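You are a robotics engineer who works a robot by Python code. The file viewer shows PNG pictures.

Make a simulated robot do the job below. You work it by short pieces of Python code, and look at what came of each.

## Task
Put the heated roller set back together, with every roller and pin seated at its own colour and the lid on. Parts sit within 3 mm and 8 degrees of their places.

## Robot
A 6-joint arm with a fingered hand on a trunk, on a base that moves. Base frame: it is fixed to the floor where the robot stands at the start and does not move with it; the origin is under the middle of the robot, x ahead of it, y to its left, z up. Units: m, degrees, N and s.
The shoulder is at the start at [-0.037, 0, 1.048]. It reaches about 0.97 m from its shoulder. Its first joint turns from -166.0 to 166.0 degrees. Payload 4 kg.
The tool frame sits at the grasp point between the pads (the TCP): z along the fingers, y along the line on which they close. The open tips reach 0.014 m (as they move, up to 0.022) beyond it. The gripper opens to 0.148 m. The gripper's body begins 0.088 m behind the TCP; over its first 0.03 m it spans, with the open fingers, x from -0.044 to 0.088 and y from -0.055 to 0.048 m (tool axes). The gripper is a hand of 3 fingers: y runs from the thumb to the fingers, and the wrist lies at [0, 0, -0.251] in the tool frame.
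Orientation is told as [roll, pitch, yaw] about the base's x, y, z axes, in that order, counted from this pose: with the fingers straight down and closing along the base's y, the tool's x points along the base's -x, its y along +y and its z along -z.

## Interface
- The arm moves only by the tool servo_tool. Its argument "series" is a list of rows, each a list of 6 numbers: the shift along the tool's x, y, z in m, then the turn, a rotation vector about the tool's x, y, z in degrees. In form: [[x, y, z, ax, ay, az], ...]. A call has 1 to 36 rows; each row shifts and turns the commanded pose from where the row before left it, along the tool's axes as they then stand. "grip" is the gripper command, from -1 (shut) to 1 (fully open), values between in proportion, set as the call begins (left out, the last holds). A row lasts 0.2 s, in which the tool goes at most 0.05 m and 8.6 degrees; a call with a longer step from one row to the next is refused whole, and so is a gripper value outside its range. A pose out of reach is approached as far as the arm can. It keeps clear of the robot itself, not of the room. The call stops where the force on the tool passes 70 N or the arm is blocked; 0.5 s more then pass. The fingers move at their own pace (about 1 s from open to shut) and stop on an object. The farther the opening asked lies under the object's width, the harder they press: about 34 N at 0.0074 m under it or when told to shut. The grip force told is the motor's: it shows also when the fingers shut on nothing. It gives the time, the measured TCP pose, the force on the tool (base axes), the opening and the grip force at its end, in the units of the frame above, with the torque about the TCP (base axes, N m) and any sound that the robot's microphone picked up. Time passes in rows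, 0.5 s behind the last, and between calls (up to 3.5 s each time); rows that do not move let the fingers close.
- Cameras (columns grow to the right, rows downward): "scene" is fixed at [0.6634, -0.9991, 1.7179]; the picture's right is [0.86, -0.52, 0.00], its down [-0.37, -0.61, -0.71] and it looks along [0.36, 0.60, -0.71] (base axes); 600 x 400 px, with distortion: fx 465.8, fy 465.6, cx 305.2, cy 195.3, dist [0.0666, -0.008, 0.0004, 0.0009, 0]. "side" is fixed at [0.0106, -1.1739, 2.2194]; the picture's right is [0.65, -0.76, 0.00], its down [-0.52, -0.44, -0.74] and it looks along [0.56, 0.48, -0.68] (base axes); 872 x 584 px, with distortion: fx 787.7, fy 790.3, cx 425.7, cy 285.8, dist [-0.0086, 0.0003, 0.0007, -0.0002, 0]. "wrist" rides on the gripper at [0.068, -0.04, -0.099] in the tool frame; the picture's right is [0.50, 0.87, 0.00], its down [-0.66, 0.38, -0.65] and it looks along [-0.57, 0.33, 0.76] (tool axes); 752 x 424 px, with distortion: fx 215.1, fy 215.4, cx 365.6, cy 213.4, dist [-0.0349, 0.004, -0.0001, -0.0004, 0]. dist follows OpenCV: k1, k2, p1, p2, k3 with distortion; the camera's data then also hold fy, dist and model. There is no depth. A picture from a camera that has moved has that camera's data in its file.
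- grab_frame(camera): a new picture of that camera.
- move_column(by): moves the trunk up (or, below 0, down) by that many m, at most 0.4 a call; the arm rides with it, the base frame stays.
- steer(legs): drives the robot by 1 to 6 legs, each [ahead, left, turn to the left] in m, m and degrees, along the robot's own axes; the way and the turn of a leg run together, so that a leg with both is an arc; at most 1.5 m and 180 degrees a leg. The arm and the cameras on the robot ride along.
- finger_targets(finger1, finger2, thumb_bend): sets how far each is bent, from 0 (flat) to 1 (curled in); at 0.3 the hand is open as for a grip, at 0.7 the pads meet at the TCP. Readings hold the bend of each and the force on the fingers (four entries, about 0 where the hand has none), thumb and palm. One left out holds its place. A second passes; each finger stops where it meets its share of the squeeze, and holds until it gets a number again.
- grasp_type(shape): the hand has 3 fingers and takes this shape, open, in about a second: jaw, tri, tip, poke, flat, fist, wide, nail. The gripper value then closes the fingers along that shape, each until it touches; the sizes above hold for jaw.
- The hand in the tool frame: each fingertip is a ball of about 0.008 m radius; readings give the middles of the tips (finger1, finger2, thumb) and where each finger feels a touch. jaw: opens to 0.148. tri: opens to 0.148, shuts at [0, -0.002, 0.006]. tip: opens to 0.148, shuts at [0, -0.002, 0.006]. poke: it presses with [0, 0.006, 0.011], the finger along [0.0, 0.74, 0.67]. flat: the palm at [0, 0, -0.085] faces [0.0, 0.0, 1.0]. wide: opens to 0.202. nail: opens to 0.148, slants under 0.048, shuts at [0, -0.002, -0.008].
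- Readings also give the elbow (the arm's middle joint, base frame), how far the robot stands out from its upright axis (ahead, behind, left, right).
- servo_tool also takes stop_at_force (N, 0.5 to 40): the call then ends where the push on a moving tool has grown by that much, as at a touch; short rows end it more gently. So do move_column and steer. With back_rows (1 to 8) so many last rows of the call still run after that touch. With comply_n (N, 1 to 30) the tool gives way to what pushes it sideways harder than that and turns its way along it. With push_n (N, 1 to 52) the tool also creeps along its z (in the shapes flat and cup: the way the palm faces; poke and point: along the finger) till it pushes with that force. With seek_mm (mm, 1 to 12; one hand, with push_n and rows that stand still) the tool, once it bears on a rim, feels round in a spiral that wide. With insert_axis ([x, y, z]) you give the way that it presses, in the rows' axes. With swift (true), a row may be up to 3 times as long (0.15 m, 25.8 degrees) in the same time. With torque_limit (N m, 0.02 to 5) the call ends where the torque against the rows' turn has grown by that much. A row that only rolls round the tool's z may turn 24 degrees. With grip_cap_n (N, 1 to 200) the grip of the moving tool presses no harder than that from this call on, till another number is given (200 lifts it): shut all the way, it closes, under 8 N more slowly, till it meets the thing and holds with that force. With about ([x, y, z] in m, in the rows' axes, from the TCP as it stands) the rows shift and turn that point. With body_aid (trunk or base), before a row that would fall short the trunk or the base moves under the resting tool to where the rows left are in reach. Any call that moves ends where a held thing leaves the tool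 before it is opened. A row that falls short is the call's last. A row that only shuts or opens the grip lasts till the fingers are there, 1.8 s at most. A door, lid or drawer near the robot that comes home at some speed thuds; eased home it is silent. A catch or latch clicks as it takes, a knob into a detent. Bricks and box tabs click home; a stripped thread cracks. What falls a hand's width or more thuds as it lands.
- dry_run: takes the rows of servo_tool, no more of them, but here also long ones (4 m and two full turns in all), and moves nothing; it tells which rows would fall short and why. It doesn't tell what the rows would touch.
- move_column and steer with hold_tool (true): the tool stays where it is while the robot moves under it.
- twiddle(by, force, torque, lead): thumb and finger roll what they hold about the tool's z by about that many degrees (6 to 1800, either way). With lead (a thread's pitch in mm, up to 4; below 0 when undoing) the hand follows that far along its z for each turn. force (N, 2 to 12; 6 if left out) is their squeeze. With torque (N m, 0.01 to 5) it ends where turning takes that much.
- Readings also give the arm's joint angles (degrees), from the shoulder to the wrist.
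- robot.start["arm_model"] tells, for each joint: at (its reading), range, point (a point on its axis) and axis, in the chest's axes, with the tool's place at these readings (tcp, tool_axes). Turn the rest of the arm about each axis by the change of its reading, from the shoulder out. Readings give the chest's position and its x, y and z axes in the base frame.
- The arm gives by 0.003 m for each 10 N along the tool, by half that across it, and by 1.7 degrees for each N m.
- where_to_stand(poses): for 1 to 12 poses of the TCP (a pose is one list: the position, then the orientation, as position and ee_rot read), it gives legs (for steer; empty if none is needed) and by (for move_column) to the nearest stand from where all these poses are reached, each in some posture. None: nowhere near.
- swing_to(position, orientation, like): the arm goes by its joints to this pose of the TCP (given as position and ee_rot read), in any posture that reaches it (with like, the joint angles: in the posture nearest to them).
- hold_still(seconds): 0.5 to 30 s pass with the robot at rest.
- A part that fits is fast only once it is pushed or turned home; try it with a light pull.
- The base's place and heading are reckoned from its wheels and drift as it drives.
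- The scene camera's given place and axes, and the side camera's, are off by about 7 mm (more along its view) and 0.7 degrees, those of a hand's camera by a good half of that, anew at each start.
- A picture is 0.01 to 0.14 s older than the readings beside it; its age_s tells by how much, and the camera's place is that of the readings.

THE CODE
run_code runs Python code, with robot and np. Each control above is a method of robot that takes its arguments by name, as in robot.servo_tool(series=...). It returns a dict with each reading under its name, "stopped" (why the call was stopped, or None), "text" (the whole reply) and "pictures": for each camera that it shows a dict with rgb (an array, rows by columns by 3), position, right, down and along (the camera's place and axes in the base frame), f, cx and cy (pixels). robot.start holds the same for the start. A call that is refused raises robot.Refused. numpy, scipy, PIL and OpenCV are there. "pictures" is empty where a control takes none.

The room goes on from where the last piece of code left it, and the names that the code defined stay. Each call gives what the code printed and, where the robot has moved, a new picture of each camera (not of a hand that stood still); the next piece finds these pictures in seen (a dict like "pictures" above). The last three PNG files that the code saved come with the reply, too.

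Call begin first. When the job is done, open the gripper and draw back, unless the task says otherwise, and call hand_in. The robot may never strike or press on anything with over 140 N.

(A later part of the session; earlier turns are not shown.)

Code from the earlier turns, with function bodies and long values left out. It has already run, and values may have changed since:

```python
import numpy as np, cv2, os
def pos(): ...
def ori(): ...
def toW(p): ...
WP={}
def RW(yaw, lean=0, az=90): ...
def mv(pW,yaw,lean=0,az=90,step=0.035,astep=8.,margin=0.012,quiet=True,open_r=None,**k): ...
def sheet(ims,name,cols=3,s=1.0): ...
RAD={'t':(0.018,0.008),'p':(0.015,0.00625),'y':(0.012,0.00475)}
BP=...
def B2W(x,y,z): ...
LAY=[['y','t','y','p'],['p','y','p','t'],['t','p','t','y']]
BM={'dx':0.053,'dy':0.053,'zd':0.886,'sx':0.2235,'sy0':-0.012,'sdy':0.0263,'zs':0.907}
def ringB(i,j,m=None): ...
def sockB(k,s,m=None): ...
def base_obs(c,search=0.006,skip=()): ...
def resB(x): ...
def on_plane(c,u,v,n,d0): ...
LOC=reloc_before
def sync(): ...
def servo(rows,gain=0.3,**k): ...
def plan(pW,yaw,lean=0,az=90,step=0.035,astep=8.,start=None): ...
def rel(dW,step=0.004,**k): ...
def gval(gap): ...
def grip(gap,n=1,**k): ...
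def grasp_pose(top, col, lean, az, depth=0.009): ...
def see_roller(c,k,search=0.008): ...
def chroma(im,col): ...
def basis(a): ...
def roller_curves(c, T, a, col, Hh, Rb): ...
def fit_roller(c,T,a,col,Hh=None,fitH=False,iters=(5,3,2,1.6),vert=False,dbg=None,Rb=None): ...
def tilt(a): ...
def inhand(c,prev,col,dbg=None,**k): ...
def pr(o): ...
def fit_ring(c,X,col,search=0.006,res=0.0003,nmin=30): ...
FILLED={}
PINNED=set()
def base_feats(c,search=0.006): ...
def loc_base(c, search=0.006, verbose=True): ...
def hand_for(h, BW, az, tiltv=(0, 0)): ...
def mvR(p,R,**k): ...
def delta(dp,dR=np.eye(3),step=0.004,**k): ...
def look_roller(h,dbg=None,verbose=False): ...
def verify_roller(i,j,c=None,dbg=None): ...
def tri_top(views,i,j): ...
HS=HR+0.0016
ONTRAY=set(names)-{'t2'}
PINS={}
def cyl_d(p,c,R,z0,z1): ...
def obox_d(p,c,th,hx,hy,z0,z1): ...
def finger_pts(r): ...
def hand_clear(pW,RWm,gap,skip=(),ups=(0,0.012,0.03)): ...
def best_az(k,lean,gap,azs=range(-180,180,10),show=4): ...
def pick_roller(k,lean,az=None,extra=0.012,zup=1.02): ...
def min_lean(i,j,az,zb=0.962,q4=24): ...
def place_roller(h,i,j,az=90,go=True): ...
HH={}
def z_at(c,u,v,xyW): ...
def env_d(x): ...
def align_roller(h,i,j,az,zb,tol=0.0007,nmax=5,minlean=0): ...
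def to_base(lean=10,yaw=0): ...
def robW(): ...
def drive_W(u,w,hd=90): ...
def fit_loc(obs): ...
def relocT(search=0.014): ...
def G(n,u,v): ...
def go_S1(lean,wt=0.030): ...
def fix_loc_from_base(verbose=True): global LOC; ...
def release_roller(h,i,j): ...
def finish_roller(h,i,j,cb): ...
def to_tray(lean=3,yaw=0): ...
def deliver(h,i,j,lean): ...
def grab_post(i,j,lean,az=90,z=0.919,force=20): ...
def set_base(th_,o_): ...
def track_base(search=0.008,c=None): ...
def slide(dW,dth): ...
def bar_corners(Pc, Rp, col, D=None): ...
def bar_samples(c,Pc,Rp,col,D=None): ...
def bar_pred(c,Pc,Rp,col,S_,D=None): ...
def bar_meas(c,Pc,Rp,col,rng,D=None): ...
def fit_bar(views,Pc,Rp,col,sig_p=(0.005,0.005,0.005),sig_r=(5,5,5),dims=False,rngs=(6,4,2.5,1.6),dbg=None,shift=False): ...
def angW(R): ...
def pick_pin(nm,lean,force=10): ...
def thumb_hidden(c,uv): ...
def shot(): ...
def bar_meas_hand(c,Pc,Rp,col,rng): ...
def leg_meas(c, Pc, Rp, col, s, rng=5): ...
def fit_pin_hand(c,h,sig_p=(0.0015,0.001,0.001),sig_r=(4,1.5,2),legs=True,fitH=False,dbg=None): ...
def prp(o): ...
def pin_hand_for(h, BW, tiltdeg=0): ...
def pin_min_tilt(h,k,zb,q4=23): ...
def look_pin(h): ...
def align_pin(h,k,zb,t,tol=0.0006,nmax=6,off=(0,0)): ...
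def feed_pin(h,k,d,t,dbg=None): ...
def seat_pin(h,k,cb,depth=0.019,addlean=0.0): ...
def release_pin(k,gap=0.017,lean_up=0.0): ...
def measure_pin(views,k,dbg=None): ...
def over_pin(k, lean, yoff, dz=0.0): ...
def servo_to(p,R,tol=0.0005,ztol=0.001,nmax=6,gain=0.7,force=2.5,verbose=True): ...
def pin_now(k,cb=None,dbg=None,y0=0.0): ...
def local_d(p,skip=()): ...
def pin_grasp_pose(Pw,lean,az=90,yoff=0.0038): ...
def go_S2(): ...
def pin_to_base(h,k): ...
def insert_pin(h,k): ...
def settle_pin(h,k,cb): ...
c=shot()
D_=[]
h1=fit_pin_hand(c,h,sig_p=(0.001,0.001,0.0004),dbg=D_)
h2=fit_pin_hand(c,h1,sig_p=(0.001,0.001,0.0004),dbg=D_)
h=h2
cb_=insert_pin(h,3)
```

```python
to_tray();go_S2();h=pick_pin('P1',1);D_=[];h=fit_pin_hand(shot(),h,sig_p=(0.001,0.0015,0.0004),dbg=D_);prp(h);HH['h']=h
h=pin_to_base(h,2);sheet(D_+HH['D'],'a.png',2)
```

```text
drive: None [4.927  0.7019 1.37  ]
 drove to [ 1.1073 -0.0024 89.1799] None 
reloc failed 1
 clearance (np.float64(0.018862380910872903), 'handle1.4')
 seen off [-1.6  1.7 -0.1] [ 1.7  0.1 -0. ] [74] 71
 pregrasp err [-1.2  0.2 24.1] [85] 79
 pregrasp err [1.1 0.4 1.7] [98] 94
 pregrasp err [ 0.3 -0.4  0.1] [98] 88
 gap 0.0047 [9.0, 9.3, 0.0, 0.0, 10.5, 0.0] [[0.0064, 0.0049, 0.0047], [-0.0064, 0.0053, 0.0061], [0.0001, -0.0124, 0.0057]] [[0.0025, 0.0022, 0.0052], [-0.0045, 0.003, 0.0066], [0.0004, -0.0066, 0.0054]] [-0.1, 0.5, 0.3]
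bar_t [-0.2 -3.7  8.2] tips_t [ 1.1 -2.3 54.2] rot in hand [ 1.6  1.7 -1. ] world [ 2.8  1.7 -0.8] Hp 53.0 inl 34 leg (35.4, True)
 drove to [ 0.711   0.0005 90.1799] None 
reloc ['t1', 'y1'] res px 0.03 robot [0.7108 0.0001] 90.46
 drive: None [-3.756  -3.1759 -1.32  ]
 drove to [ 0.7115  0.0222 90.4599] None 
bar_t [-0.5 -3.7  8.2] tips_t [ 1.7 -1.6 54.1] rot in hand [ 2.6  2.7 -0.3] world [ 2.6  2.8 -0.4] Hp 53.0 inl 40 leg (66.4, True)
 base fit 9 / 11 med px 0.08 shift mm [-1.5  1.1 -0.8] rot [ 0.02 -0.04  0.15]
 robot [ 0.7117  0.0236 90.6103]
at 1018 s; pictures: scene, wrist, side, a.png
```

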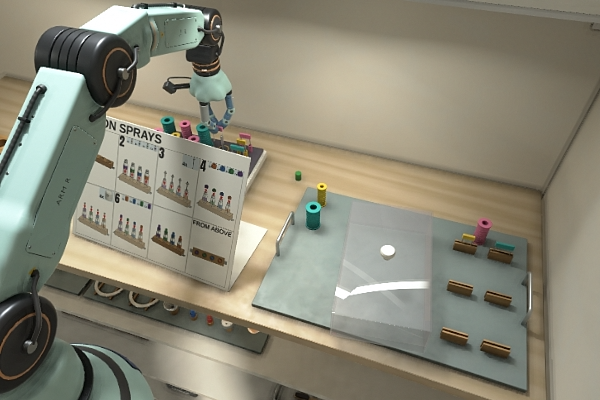

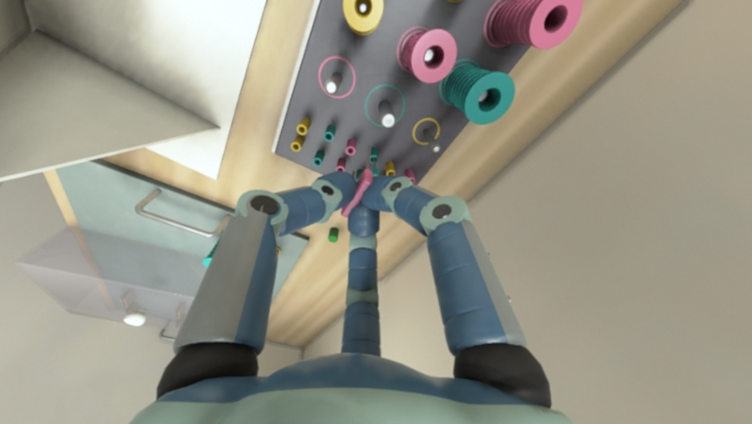

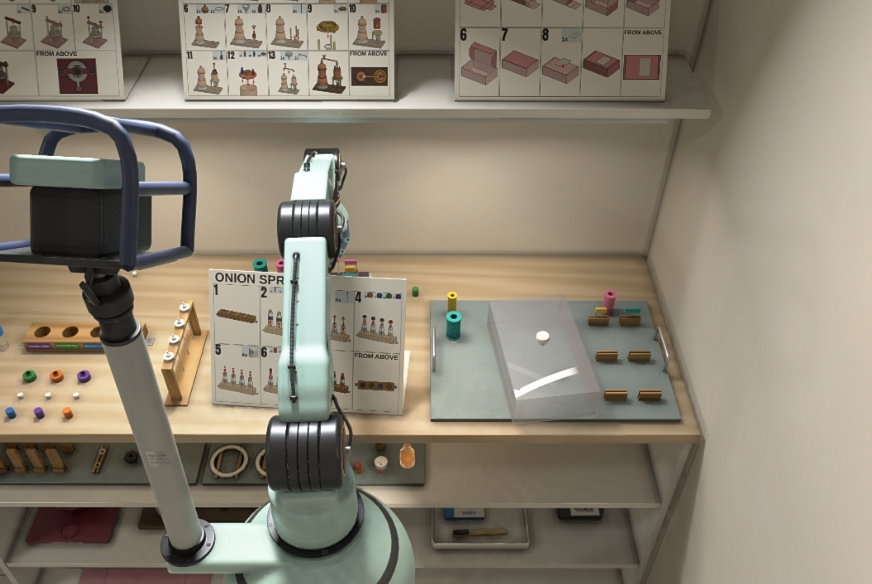

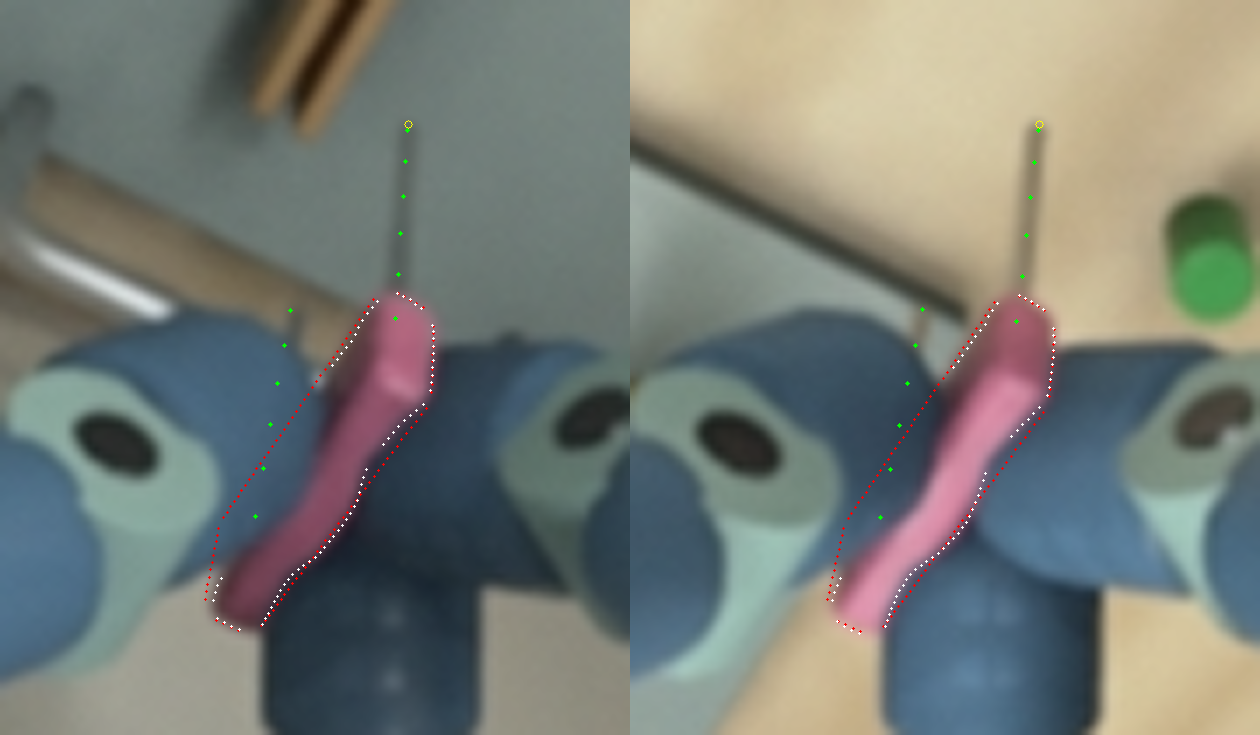

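```python
HH['D']=[];cb_=insert_pin(h,2)
```

```text
tilt needed 0.0 0.0
  it0 err [-0.1  0.3 10.6] ang 0.2 nf 9 q4 54.9
  it1 err [ 0.4 -1.3  1. ] ang 0.2 nf 9 q4 56.0
  it2 err [ 0.  -0.3 -0.2] ang 0.2 nf 9 q4 55.6
 fed None [ 0.2 -0.5 -0.8] tips (rigid) [ 0.3  0.3 -3.5] bar [ 0.4  0.6 41.8]
bar_t [-0.7 -3.3  8.9] tips_t [ 0.   2.3 54.5] rot in hand [ 7.   1.  -0.6] world [ 4.4 -1.9  1.7] Hp 53.0 inl 36 leg None
 fed None [-0.3 -1.   0.5] tips (rigid) [ 0.5 -0.3 -9.5] bar [ 0.5  0.  35.9]
bar_t [-0.7 -3.3  8.8] tips_t [ 0.1  2.3 54.5] rot in hand [ 7.   1.  -0.5] world [ 4.4 -1.8  1.8] Hp 53.0 inl 35 leg None
at 1025 s; pictures: scene, wrist, side, a.png
```

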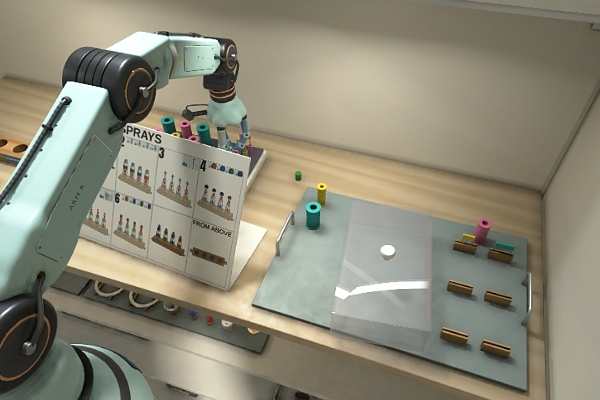

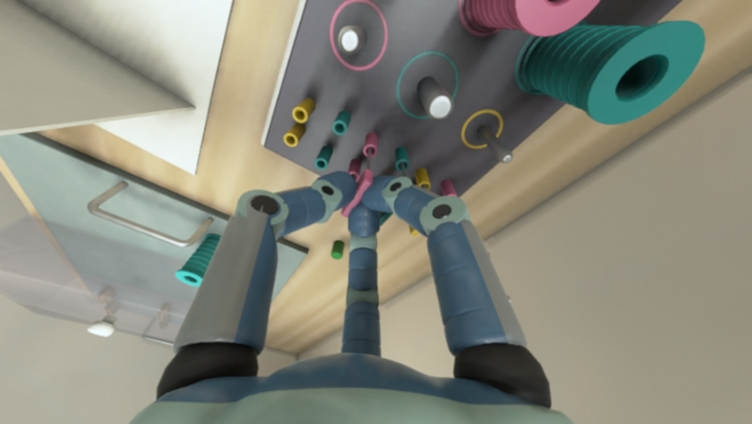

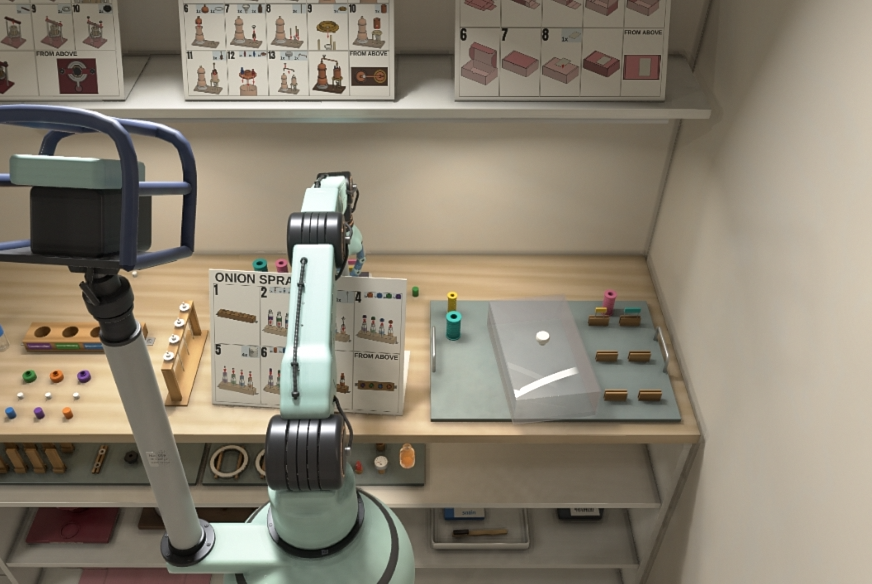

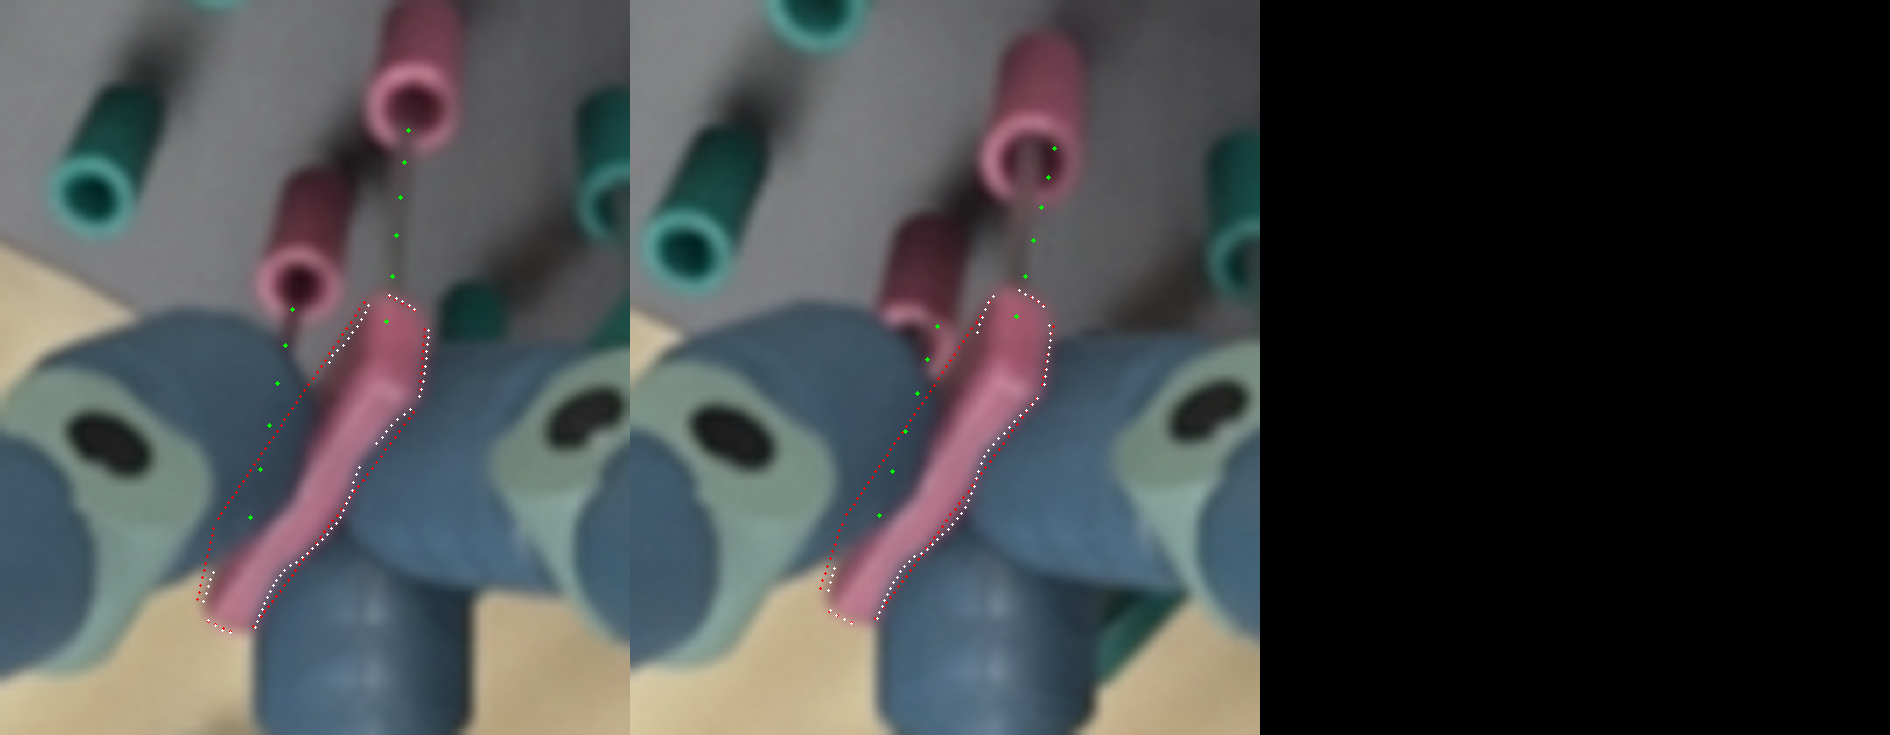

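```python
settle_pin(h,2,cb_)
for nm in('T1','Y1'):
    v=PINS[nm];Pw=np.array([v['c'][0],v['c'][1],0.912]);g=pin_grasp_pose(Pw,1)
    print(nm,hand_clear(g,RW(0,1,90) if False else LOC['R'].T@RW(0,1,90),0.028,skip=(nm,)))
print(RAD,WP['p2'],HS)
```

```text
bar [-0.3  1.4 52.8] None
 bar [-0.   1.5 48.7] stopped [0.4, -0.3, 0.7]
  pin 2 bar at [ 0.2  2.3 48.8] inl 73
  pin 2 bar at [ 0.1  3.  48.9] inl 81
  pin 2 bar at [ 0.1  2.8 48.9] inl 86
T1 (np.float64(0.001979393046880197), 'p2')
Y1 (np.float64(-0.0005393938956707589), 'p2')
{'t': (0.018, 0.008), 'p': (0.015, 0.00625), 'y': (0.012, 0.00475)} [1.342  0.656  0.9246] 0.061599999999999995
at 1035 s; pictures: scene, wrist, side, p.png
```

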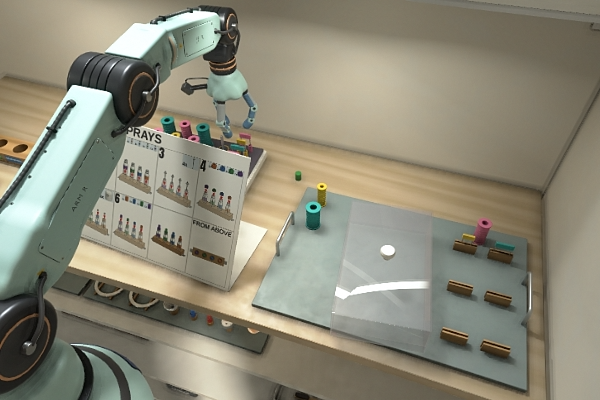

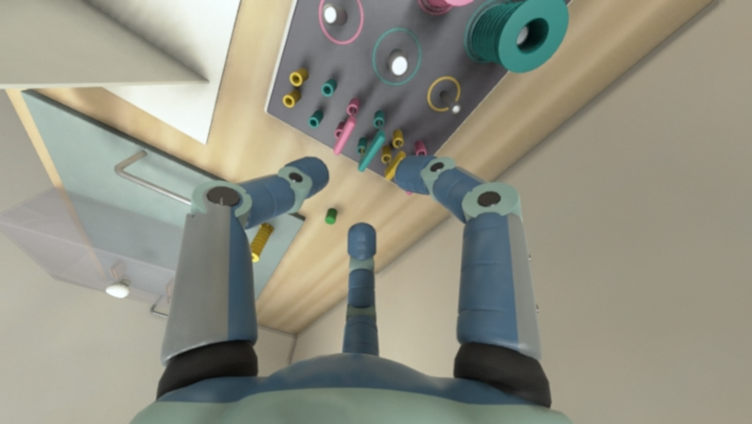

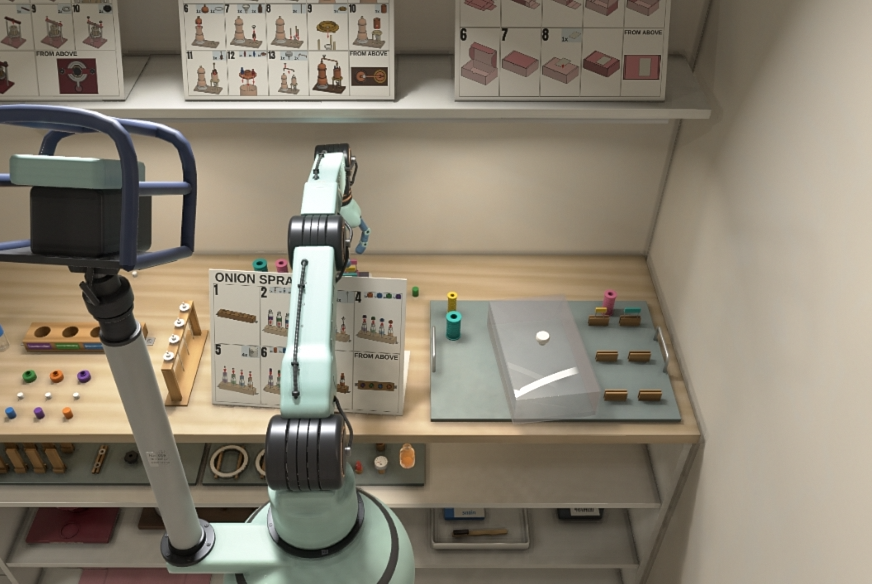

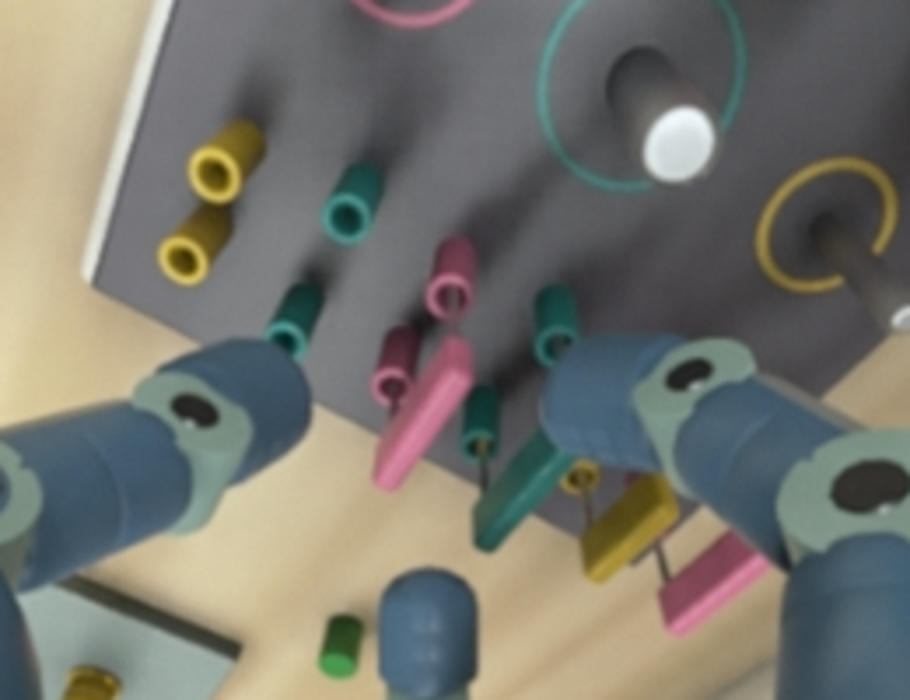

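```python
def pin_views(specs,gap=0.07):
    grip(gap);V=[]
    for (x,y,z,yaw,ln) in specs:
        mv(B2W(x,y,z),yaw+np.degrees(BP['th']),ln,90,step=0.02);V.append(look_pin(None))
    return V
V=pin_views([(0.245,0.075,0.985,0,0),(0.245,0.105,0.985,0,0),(0.225,0.04,0.985,0,0),(0.235,0.06,0.985,-40,0),(0.23,0.085,0.985,35,0)])
D_=[]
for k in(2,3,4,5): measure_pin(V,k,dbg=D_ if k==2 else None)
for v in V: measure_pin([v],2)
sheet(D_,'a.png',3,0.7)
```

```text
pin 2 p bar centre rel. socket foot mm [-0.1  2.6 49.3] rot [-4.9  0.2  0. ] [78, 86, 80, 69, 88] 305
 pin 3 t bar centre rel. socket foot mm [ 0.5  3.1 47.6] rot [-1.8  0.8  0.2] [101, 107, 100, 99, 115] 480
 pin 4 y bar centre rel. socket foot mm [ 0.3  2.7 48. ] rot [-0.5  1.3 -0.5] [79, 65, 57, 58, 75] 321
 pin 5 p bar centre rel. socket foot mm [ 0.5  2.7 48.4] rot [-3.5 -0.3 -0.5] [26, 94, 72, 57, 85] 320
 pin 2 p bar centre rel. socket foot mm [ 0.4 -1.7 47.3] rot [-0.2  0.  -2.2] [21] 16
 pin 2 p bar centre rel. socket foot mm [-0.5  2.9 51.3] rot [-5.5  0.4 -0.1] [88] 88
 pin 2 p bar centre rel. socket foot mm [-0.3  2.6 50. ] rot [-4.1  1.4  0.3] [81] 79
 pin 2 p bar centre rel. socket foot mm [ 1.5  1.9 46.5] rot [-5.9 -0.5 -0.2] [67] 65
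 pin 2 p bar centre rel. socket foot mm [ 0.   2.6 48.1] rot [-4.6  1.   0.6] [87] 85
at 1045 s; pictures: scene, wrist, side, a.png
```

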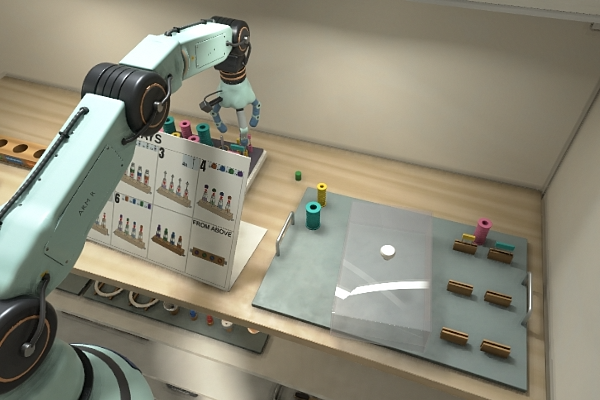

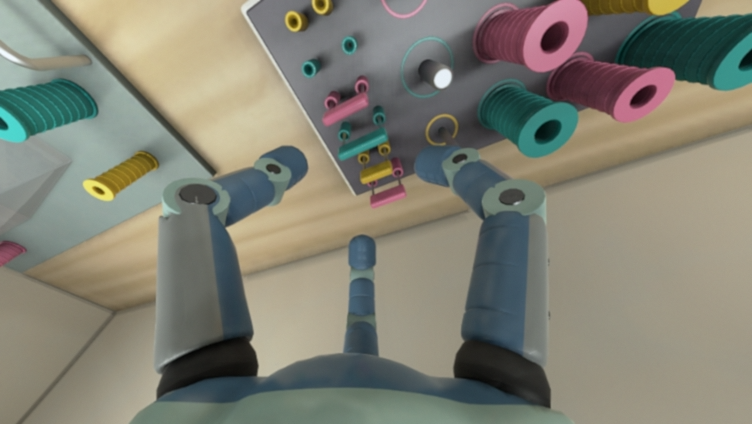

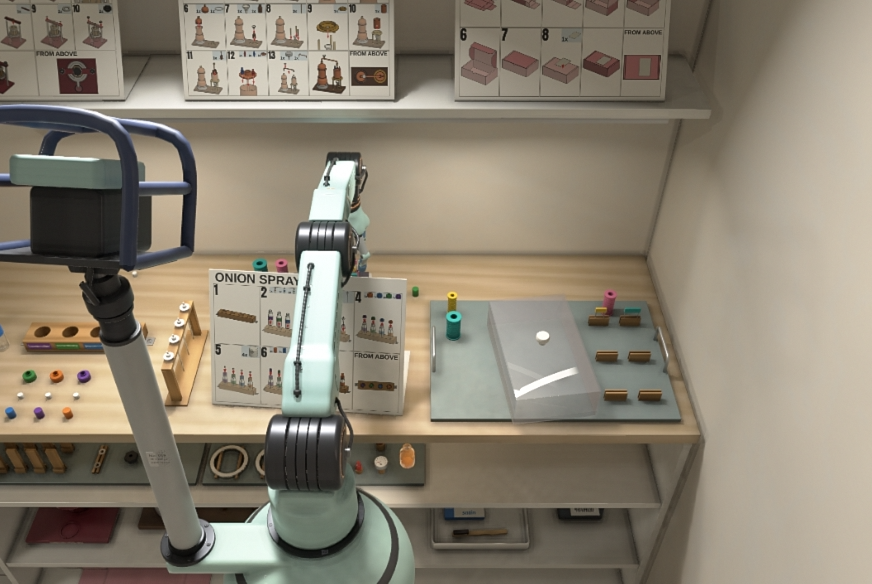

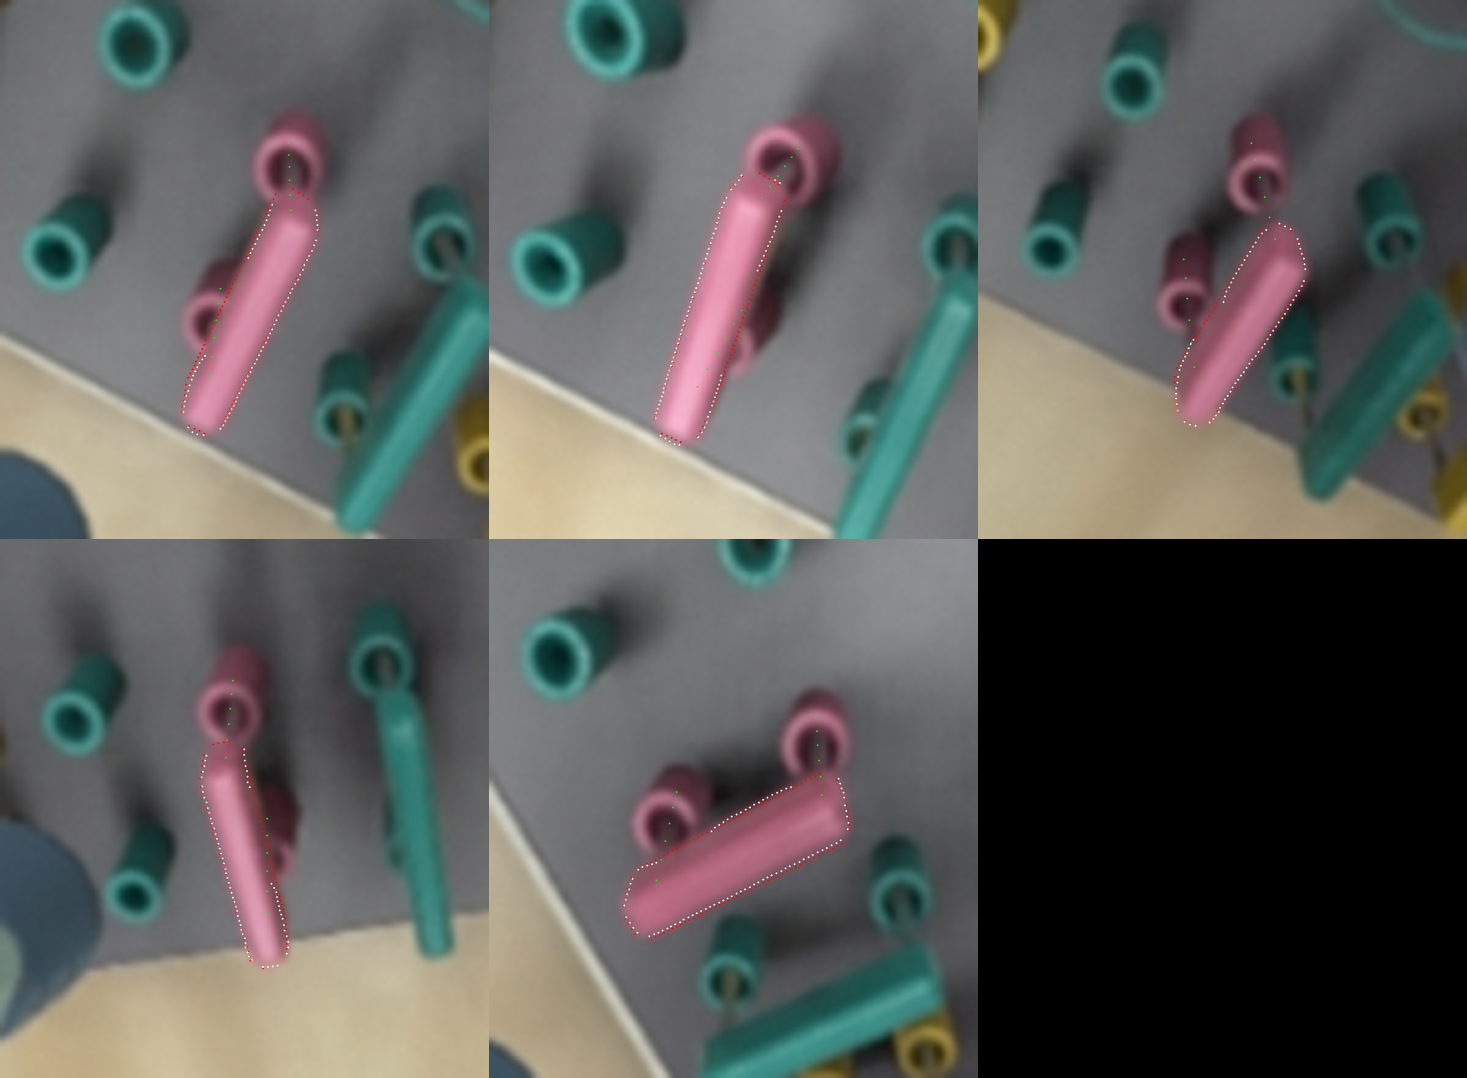

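```python
keepP=set(PINNED);PINNED.update(range(6))
def post_clear(i,j,ya,z,lean=0,extra=0.011):
    gap=2*(RAD[LAY[j][i]][1]-0.002)+extra
    R=RW(ya+np.degrees(BP['th']),lean,90);g=B2W(i*BM['dx'],j*BM['dy'],z)-0.006*(LOC['R'].T@R)[:,2]
    return hand_clear(g,LOC['R'].T@R,gap,skip=((i,j),))
for z in(0.919,0.924):
    for ij in((3,1),(3,0),(3,2)):
        print(z,ij,[(ya,round(post_clear(*ij,ya,z)[0]*1000,1)) for ya in range(-60,61,10)])
# roller placing clearances for column 3 with everything else in
keepF=dict(FILLED)
for ij in((3,2),(3,1),(3,0)):
    col=LAY[ij[1]][ij[0]];out=[]
    for ya in range(-60,61,15):
        R=RW(ya+np.degrees(BP['th']),0,90);g=B2W(ij[0]*BM['dx'],ij[1]*BM['dy'],0.9483-0.003)
        out.append((ya,round(hand_clear(g,LOC['R'].T@R,2*RAD[col][0]+0.006,skip=(ij,))[0]*1000,1)))
    print('roller',ij,out);FILLED[ij]=None
FILLED.clear();FILLED.update(keepF);PINNED.clear();PINNED.update(keepP)
```

```text
0.919 (3, 1) [(-60, np.float64(2.1)), (-50, np.float64(-0.0)), (-40, np.float64(-1.7)), (-30, np.float64(1.2)), (-20, np.float64(-2.6)), (-10, np.float64(-2.8)), (0, np.float64(0.2)), (10, np.float64(-4.6)), (20, np.float64(-10.1)), (30, np.float64(-12.4)), (40, np.float64(-10.1)), (50, np.float64(-4.6)), (60, np.float64(2.1))]
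0.919 (3, 0) [(-60, np.float64(2.7)), (-50, np.float64(4.1)), (-40, np.float64(2.4)), (-30, np.float64(3.8)), (-20, np.float64(-0.9)), (-10, np.float64(-1.6)), (0, np.float64(1.1)), (10, np.float64(-0.9)), (20, np.float64(-5.9)), (30, np.float64(-8.0)), (40, np.float64(-5.9)), (50, np.float64(-0.9)), (60, np.float64(2.7))]
0.919 (3, 2) [(-60, np.float64(-0.2)), (-50, np.float64(5.2)), (-40, np.float64(3.8)), (-30, np.float64(4.7)), (-20, np.float64(1.4)), (-10, np.float64(2.3)), (0, np.float64(-0.2)), (10, np.float64(-6.2)), (20, np.float64(-10.8)), (30, np.float64(-12.7)), (40, np.float64(-10.8)), (50, np.float64(-6.2)), (60, np.float64(-0.2))]
0.924 (3, 1) [(-60, np.float64(2.2)), (-50, np.float64(2.6)), (-40, np.float64(1.3)), (-30, np.float64(3.6)), (-20, np.float64(0.6)), (-10, np.float64(0.6)), (0, np.float64(2.2)), (10, np.float64(-4.3)), (20, np.float64(-7.8)), (30, np.float64(-7.9)), (40, np.float64(-7.8)), (50, np.float64(-4.3)), (60, np.float64(2.2))]
0.924 (3, 0) [(-60, np.float64(4.2)), (-50, np.float64(5.5)), (-40, np.float64(4.5)), (-30, np.float64(5.7)), (-20, np.float64(1.9)), (-10, np.float64(1.3)), (0, np.float64(3.4)), (10, np.float64(-0.7)), (20, np.float64(-5.5)), (30, np.float64(-7.3)), (40, np.float64(-5.5)), (50, np.float64(-0.7)), (60, np.float64(4.2))]
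0.924 (3, 2) [(-60, np.float64(-0.1)), (-50, np.float64(6.3)), (-40, np.float64(5.7)), (-30, np.float64(6.5)), (-20, np.float64(3.6)), (-10, np.float64(4.4)), (0, np.float64(-0.1)), (10, np.float64(-5.9)), (20, np.float64(-8.1)), (30, np.float64(-8.1)), (40, np.float64(-8.1)), (50, np.float64(-5.9)), (60, np.float64(-0.1))]
roller (3, 2) [(-60, np.float64(1.8)), (-45, np.float64(8.6)), (-30, np.float64(9.2)), (-15, np.float64(6.7)), (0, np.float64(1.8)), (15, np.float64(-2.8)), (30, np.float64(-5.2)), (45, np.float64(-2.8)), (60, np.float64(1.8))]
roller (3, 1) [(-60, np.float64(-5.0)), (-45, np.float64(-1.8)), (-30, np.float64(5.1)), (-15, np.float64(1.3)), (0, np.float64(3.7)), (15, np.float64(-4.3)), (30, np.float64(-8.0)), (45, np.float64(-4.3)), (60, np.float64(-5.0))]
roller (3, 0) [(-60, np.float64(-8.1)), (-45, np.float64(-5.2)), (-30, np.float64(1.4)), (-15, np.float64(4.1)), (0, np.float64(6.1)), (15, np.float64(-1.3)), (30, np.float64(-2.5)), (45, np.float64(-5.2)), (60, np.float64(-8.1))]
at 1045 s; pictures: none, as the robot has not moved
```

```python
grip(0.044);mv(B2W(0.23,0.06,1.01),0,0,90);to_tray();go_S2()
print(robW())
for ln in(4,6,9): print(ln,best_az('p2',ln,0.040))
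```

```text
drove to [ 1.0873  0.0009 90.1103] None 
reloc failed 1
[ 1.0883  0.0003 90.0677]
 az options [(np.float64(10.84), -20, np.float64(11.7), 'Y1', 37, 91), (np.float64(10.19), 100, np.float64(10.3), 'T1', 46, -33), (np.float64(9.21), 150, np.float64(9.7), 'T1', 39, -84), (np.float64(9.21), 30, np.float64(9.7), 'Y1', 46, 41)]
4 -20
 az options [(np.float64(10.59), -20, np.float64(11.5), 'Y1', 37, 93), (np.float64(9.58), 100, np.float64(9.7), 'T1', 50, -35), (np.float64(8.0), 150, np.float64(8.5), 'T1', 39, -86), (np.float64(8.0), 30, np.float64(8.5), 'Y1', 49, 42)]
6 -20
 az options [(np.float64(10.17), -20, np.float64(11.0), 'Y1', 37, 95), (np.float64(8.35), 100, np.float64(8.4), 'T1', 55, -37), (np.float64(7.15), -10, np.float64(8.0), 'T1', 41, 85), (np.float64(6.98), 160, np.float64(7.5), 'Y1', 35, -98)]
9 -20
at 1062 s; pictures: scene, wrist, side
```

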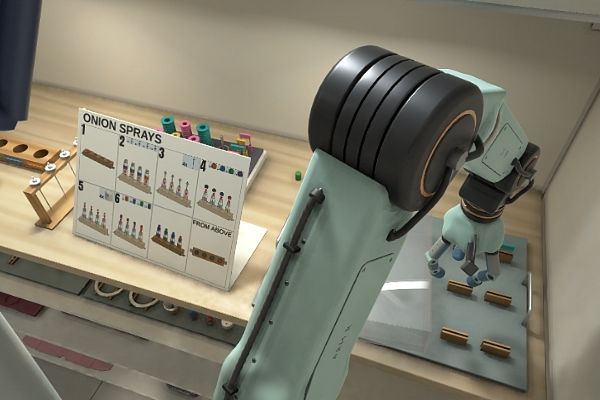

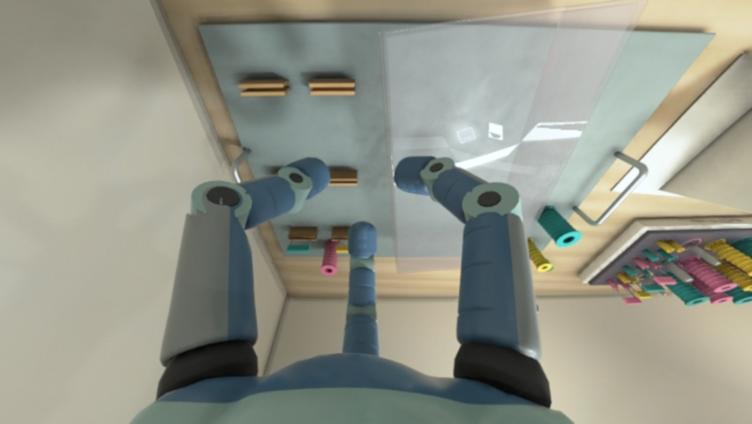

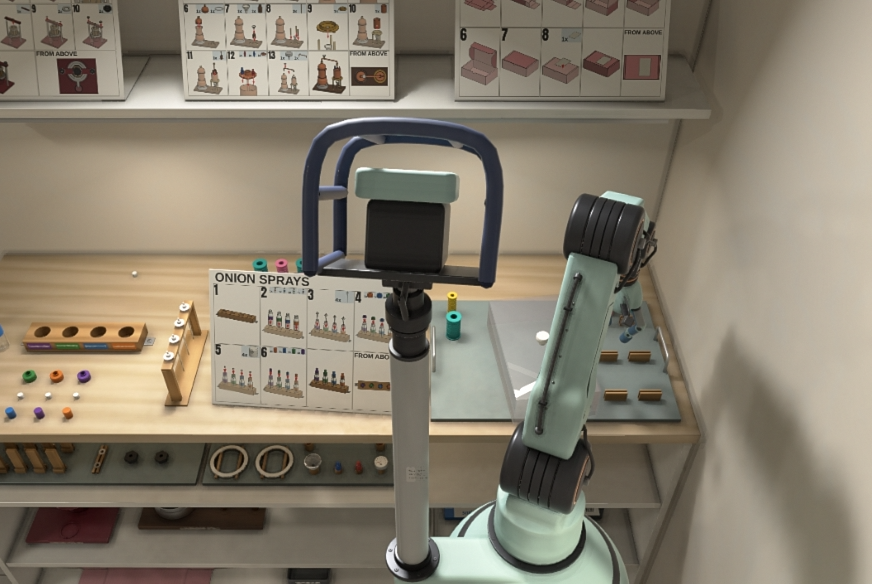

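```python
print(best_az('p2',2,0.040,azs=[90,95,100]))
h=pick_roller('p2',2,az=95,extra=0.010,zup=1.05)
```

```text
az options [(np.float64(10.57), 100, np.float64(10.6), 'T1', 42, -32), (np.float64(8.63), 95, np.float64(8.7), 'Y1', 42, -27), (np.float64(5.66), 90, np.float64(5.7), 'Y1', 42, -22)]
100
 roller seen off [-0.6 -0.   0. ]
 pregrasp err [-0.4  0.3 -0.9] [-0.7  0.1 -0.5] [59, 56, 37, 16, 17]
 gap 0.0244 [6.1, 5.8, 0.1, 0.0, 6.8, 0.0]
top_t [-0.  -0.2 -5.1] bot_t [-0.  -1.2 54.9] lean 0.9 tilt [-0.  -1.1] n [56, 45, 30, 7, 7] rms 0.23
at 1075 s; pictures: scene, wrist, side, h.png
```

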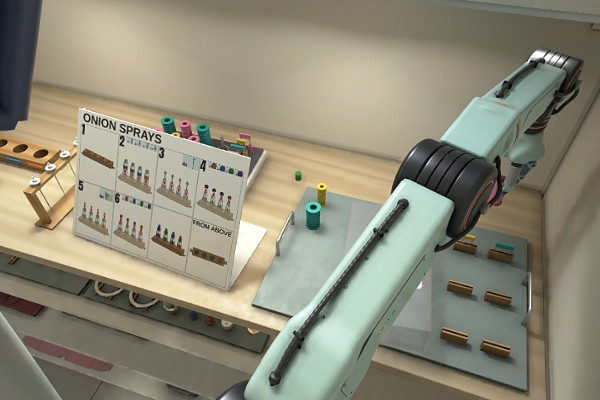

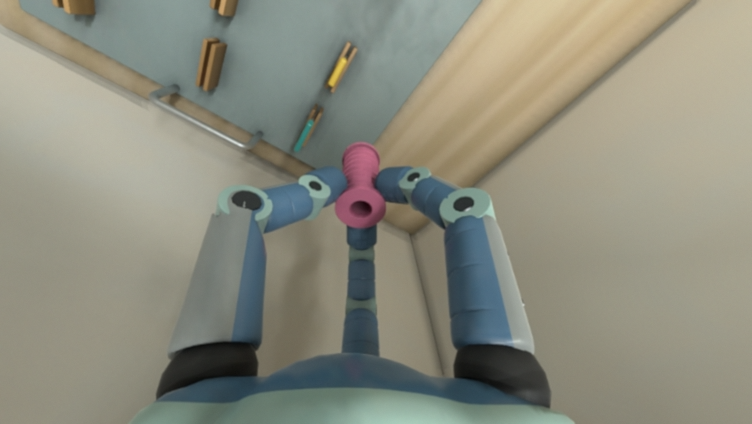

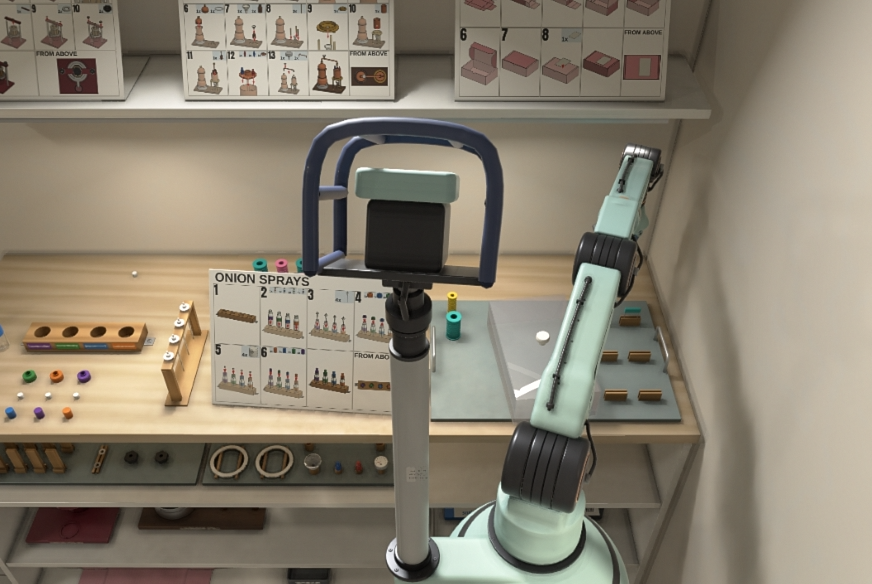

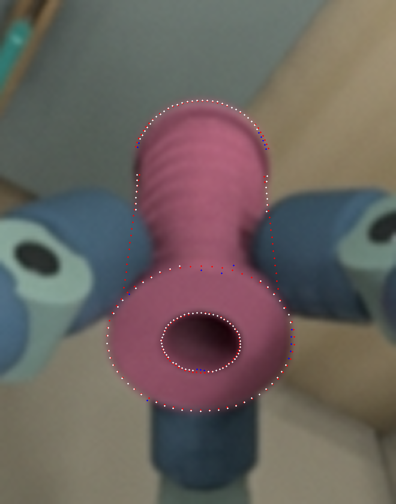

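```python
SP=np.array([0.985,0.475]);az=110
p,R=hand_for(h,[*SP,0.8648],az);print(hand_clear(toW(p),LOC['R'].T@R,0.044))
mv((1.20,0.60,1.06),5,1,90)
mvR(*hand_for(h,[*SP,1.0],az));mvR(*hand_for(h,[*SP,0.90],az),step=0.02)
c=shot();h=inhand(c,h,'p',iters=(3,2,1.6));pr(h);print(relocT() is not None)
```

```text
(np.float64(0.021682164072066253), 'handle0.9')
top_t [-0.3 -0.1 -4.8] bot_t [-1.1 -0.5 55.2] lean 0.9 tilt [-0.3 -0.6] n [60, 55, 30, 4, 6] rms 0.24
reloc failed 0
False
at 1082 s; pictures: scene, wrist, side
```

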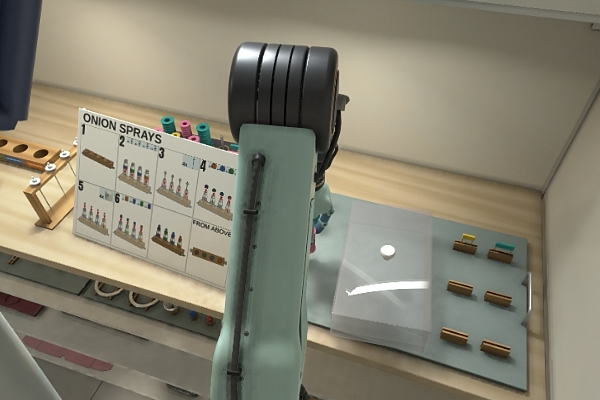

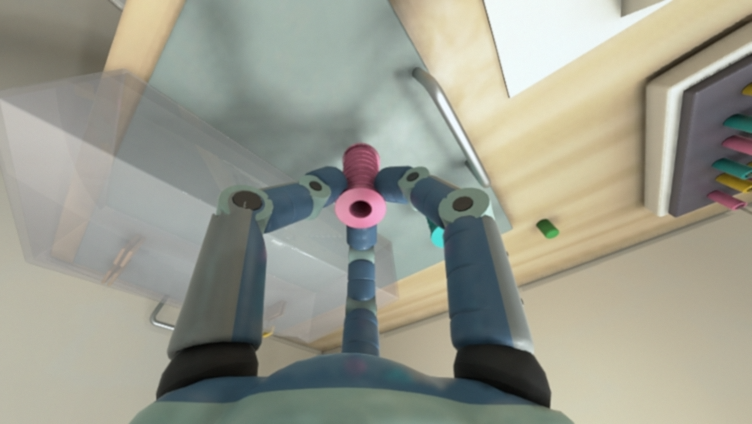

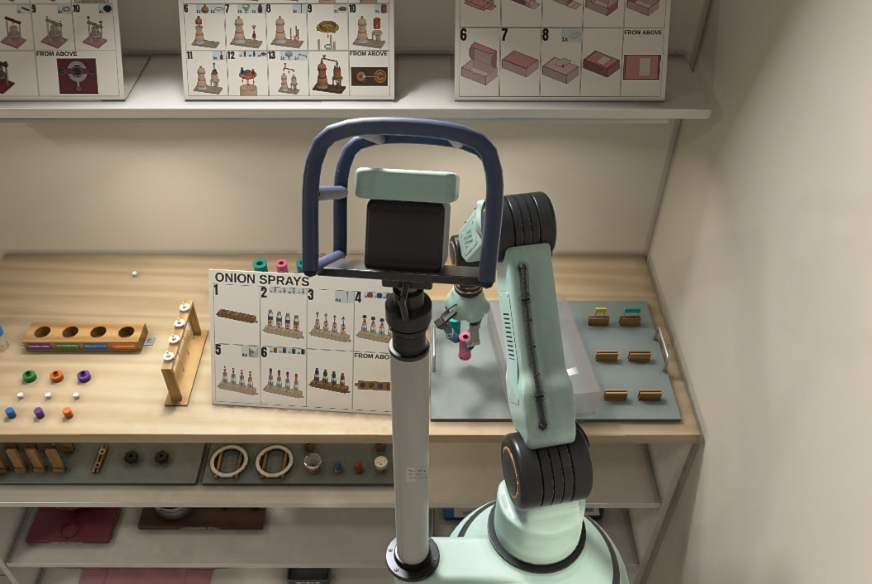

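```python
zb=toW(pos()+ori()@h['Bt'])[2];rel([0,0,0.871-zb],step=0.008,stop_at_force=3)
r=rel([0,0,-0.010],step=0.001,stop_at_force=2.5);print(r['stopped'],r['wrist_force'],toW(pos()+ori()@h['Bt']))
assert r['stopped']
grip(0.034,n=3);grip(0.042,n=2);sync();rel([0,0,0.05],step=0.008,stop_at_force=3)
WP['p2']=np.array([*SP,0.9246]);s=see_roller(shot(),'p2',0.012);print(s and (s[0],s[1]['inl'],s[1]['R']))
WP['p2']=s[0];ONTRAY.add('p2');rel([0,0,0.07],step=0.02)
mv((1.20,0.58,1.04),0);h=pick_pin('T1',2);D_=[];h=fit_pin_hand(shot(),h,sig_p=(0.001,0.0015,0.0004),dbg=D_);prp(h);HH['h']=h;sheet(D_,'a.png',1)
```

```text
stopped in row 10: the force on the tool changed by as much as was asked; the commanded pose now lies on the row's line, as far along as the tool got [-0.9, 0.4, 0.6] [0.9861 0.4775 0.8653]
(array([0.9867, 0.4762, 0.9246]), 119, np.float64(0.014954524128334937))
 clearance (np.float64(0.019489240851959876), 'hT1')
 seen off [ 0.6  1.1 -0.3] [9.7 0.  0.1] [91] 86
 pregrasp err [ 1.  -1.2 24. ] [103] 97
 pregrasp err [1.9 0.5 1.1] [90] 75
 pregrasp err [-0.4 -0.5  0.8] [93] 86
 gap 0.0052 [7.5, 7.5, 0.0, 0.0, 12.1, 0.0] [[0.0065, 0.0045, 0.0055], [-0.0067, 0.0052, 0.0051], [-0.0001, -0.0115, 0.0053]] [[0.0045, 0.0013, 0.005], [-0.0058, 0.0007, 0.0049], [0.0004, -0.0071, 0.0059]] [-0.3, 0.0, -0.3]
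bar_t [-0.7 -4.   8.9] tips_t [-1.4 -1.9 54.8] rot in hand [ 2.7 -0.8 -0.4] world [ 4.7 -0.7 -0.2] Hp 53.0 inl 48 leg (11.5, True)
at 1109 s; pictures: scene, wrist, side, a.png
```

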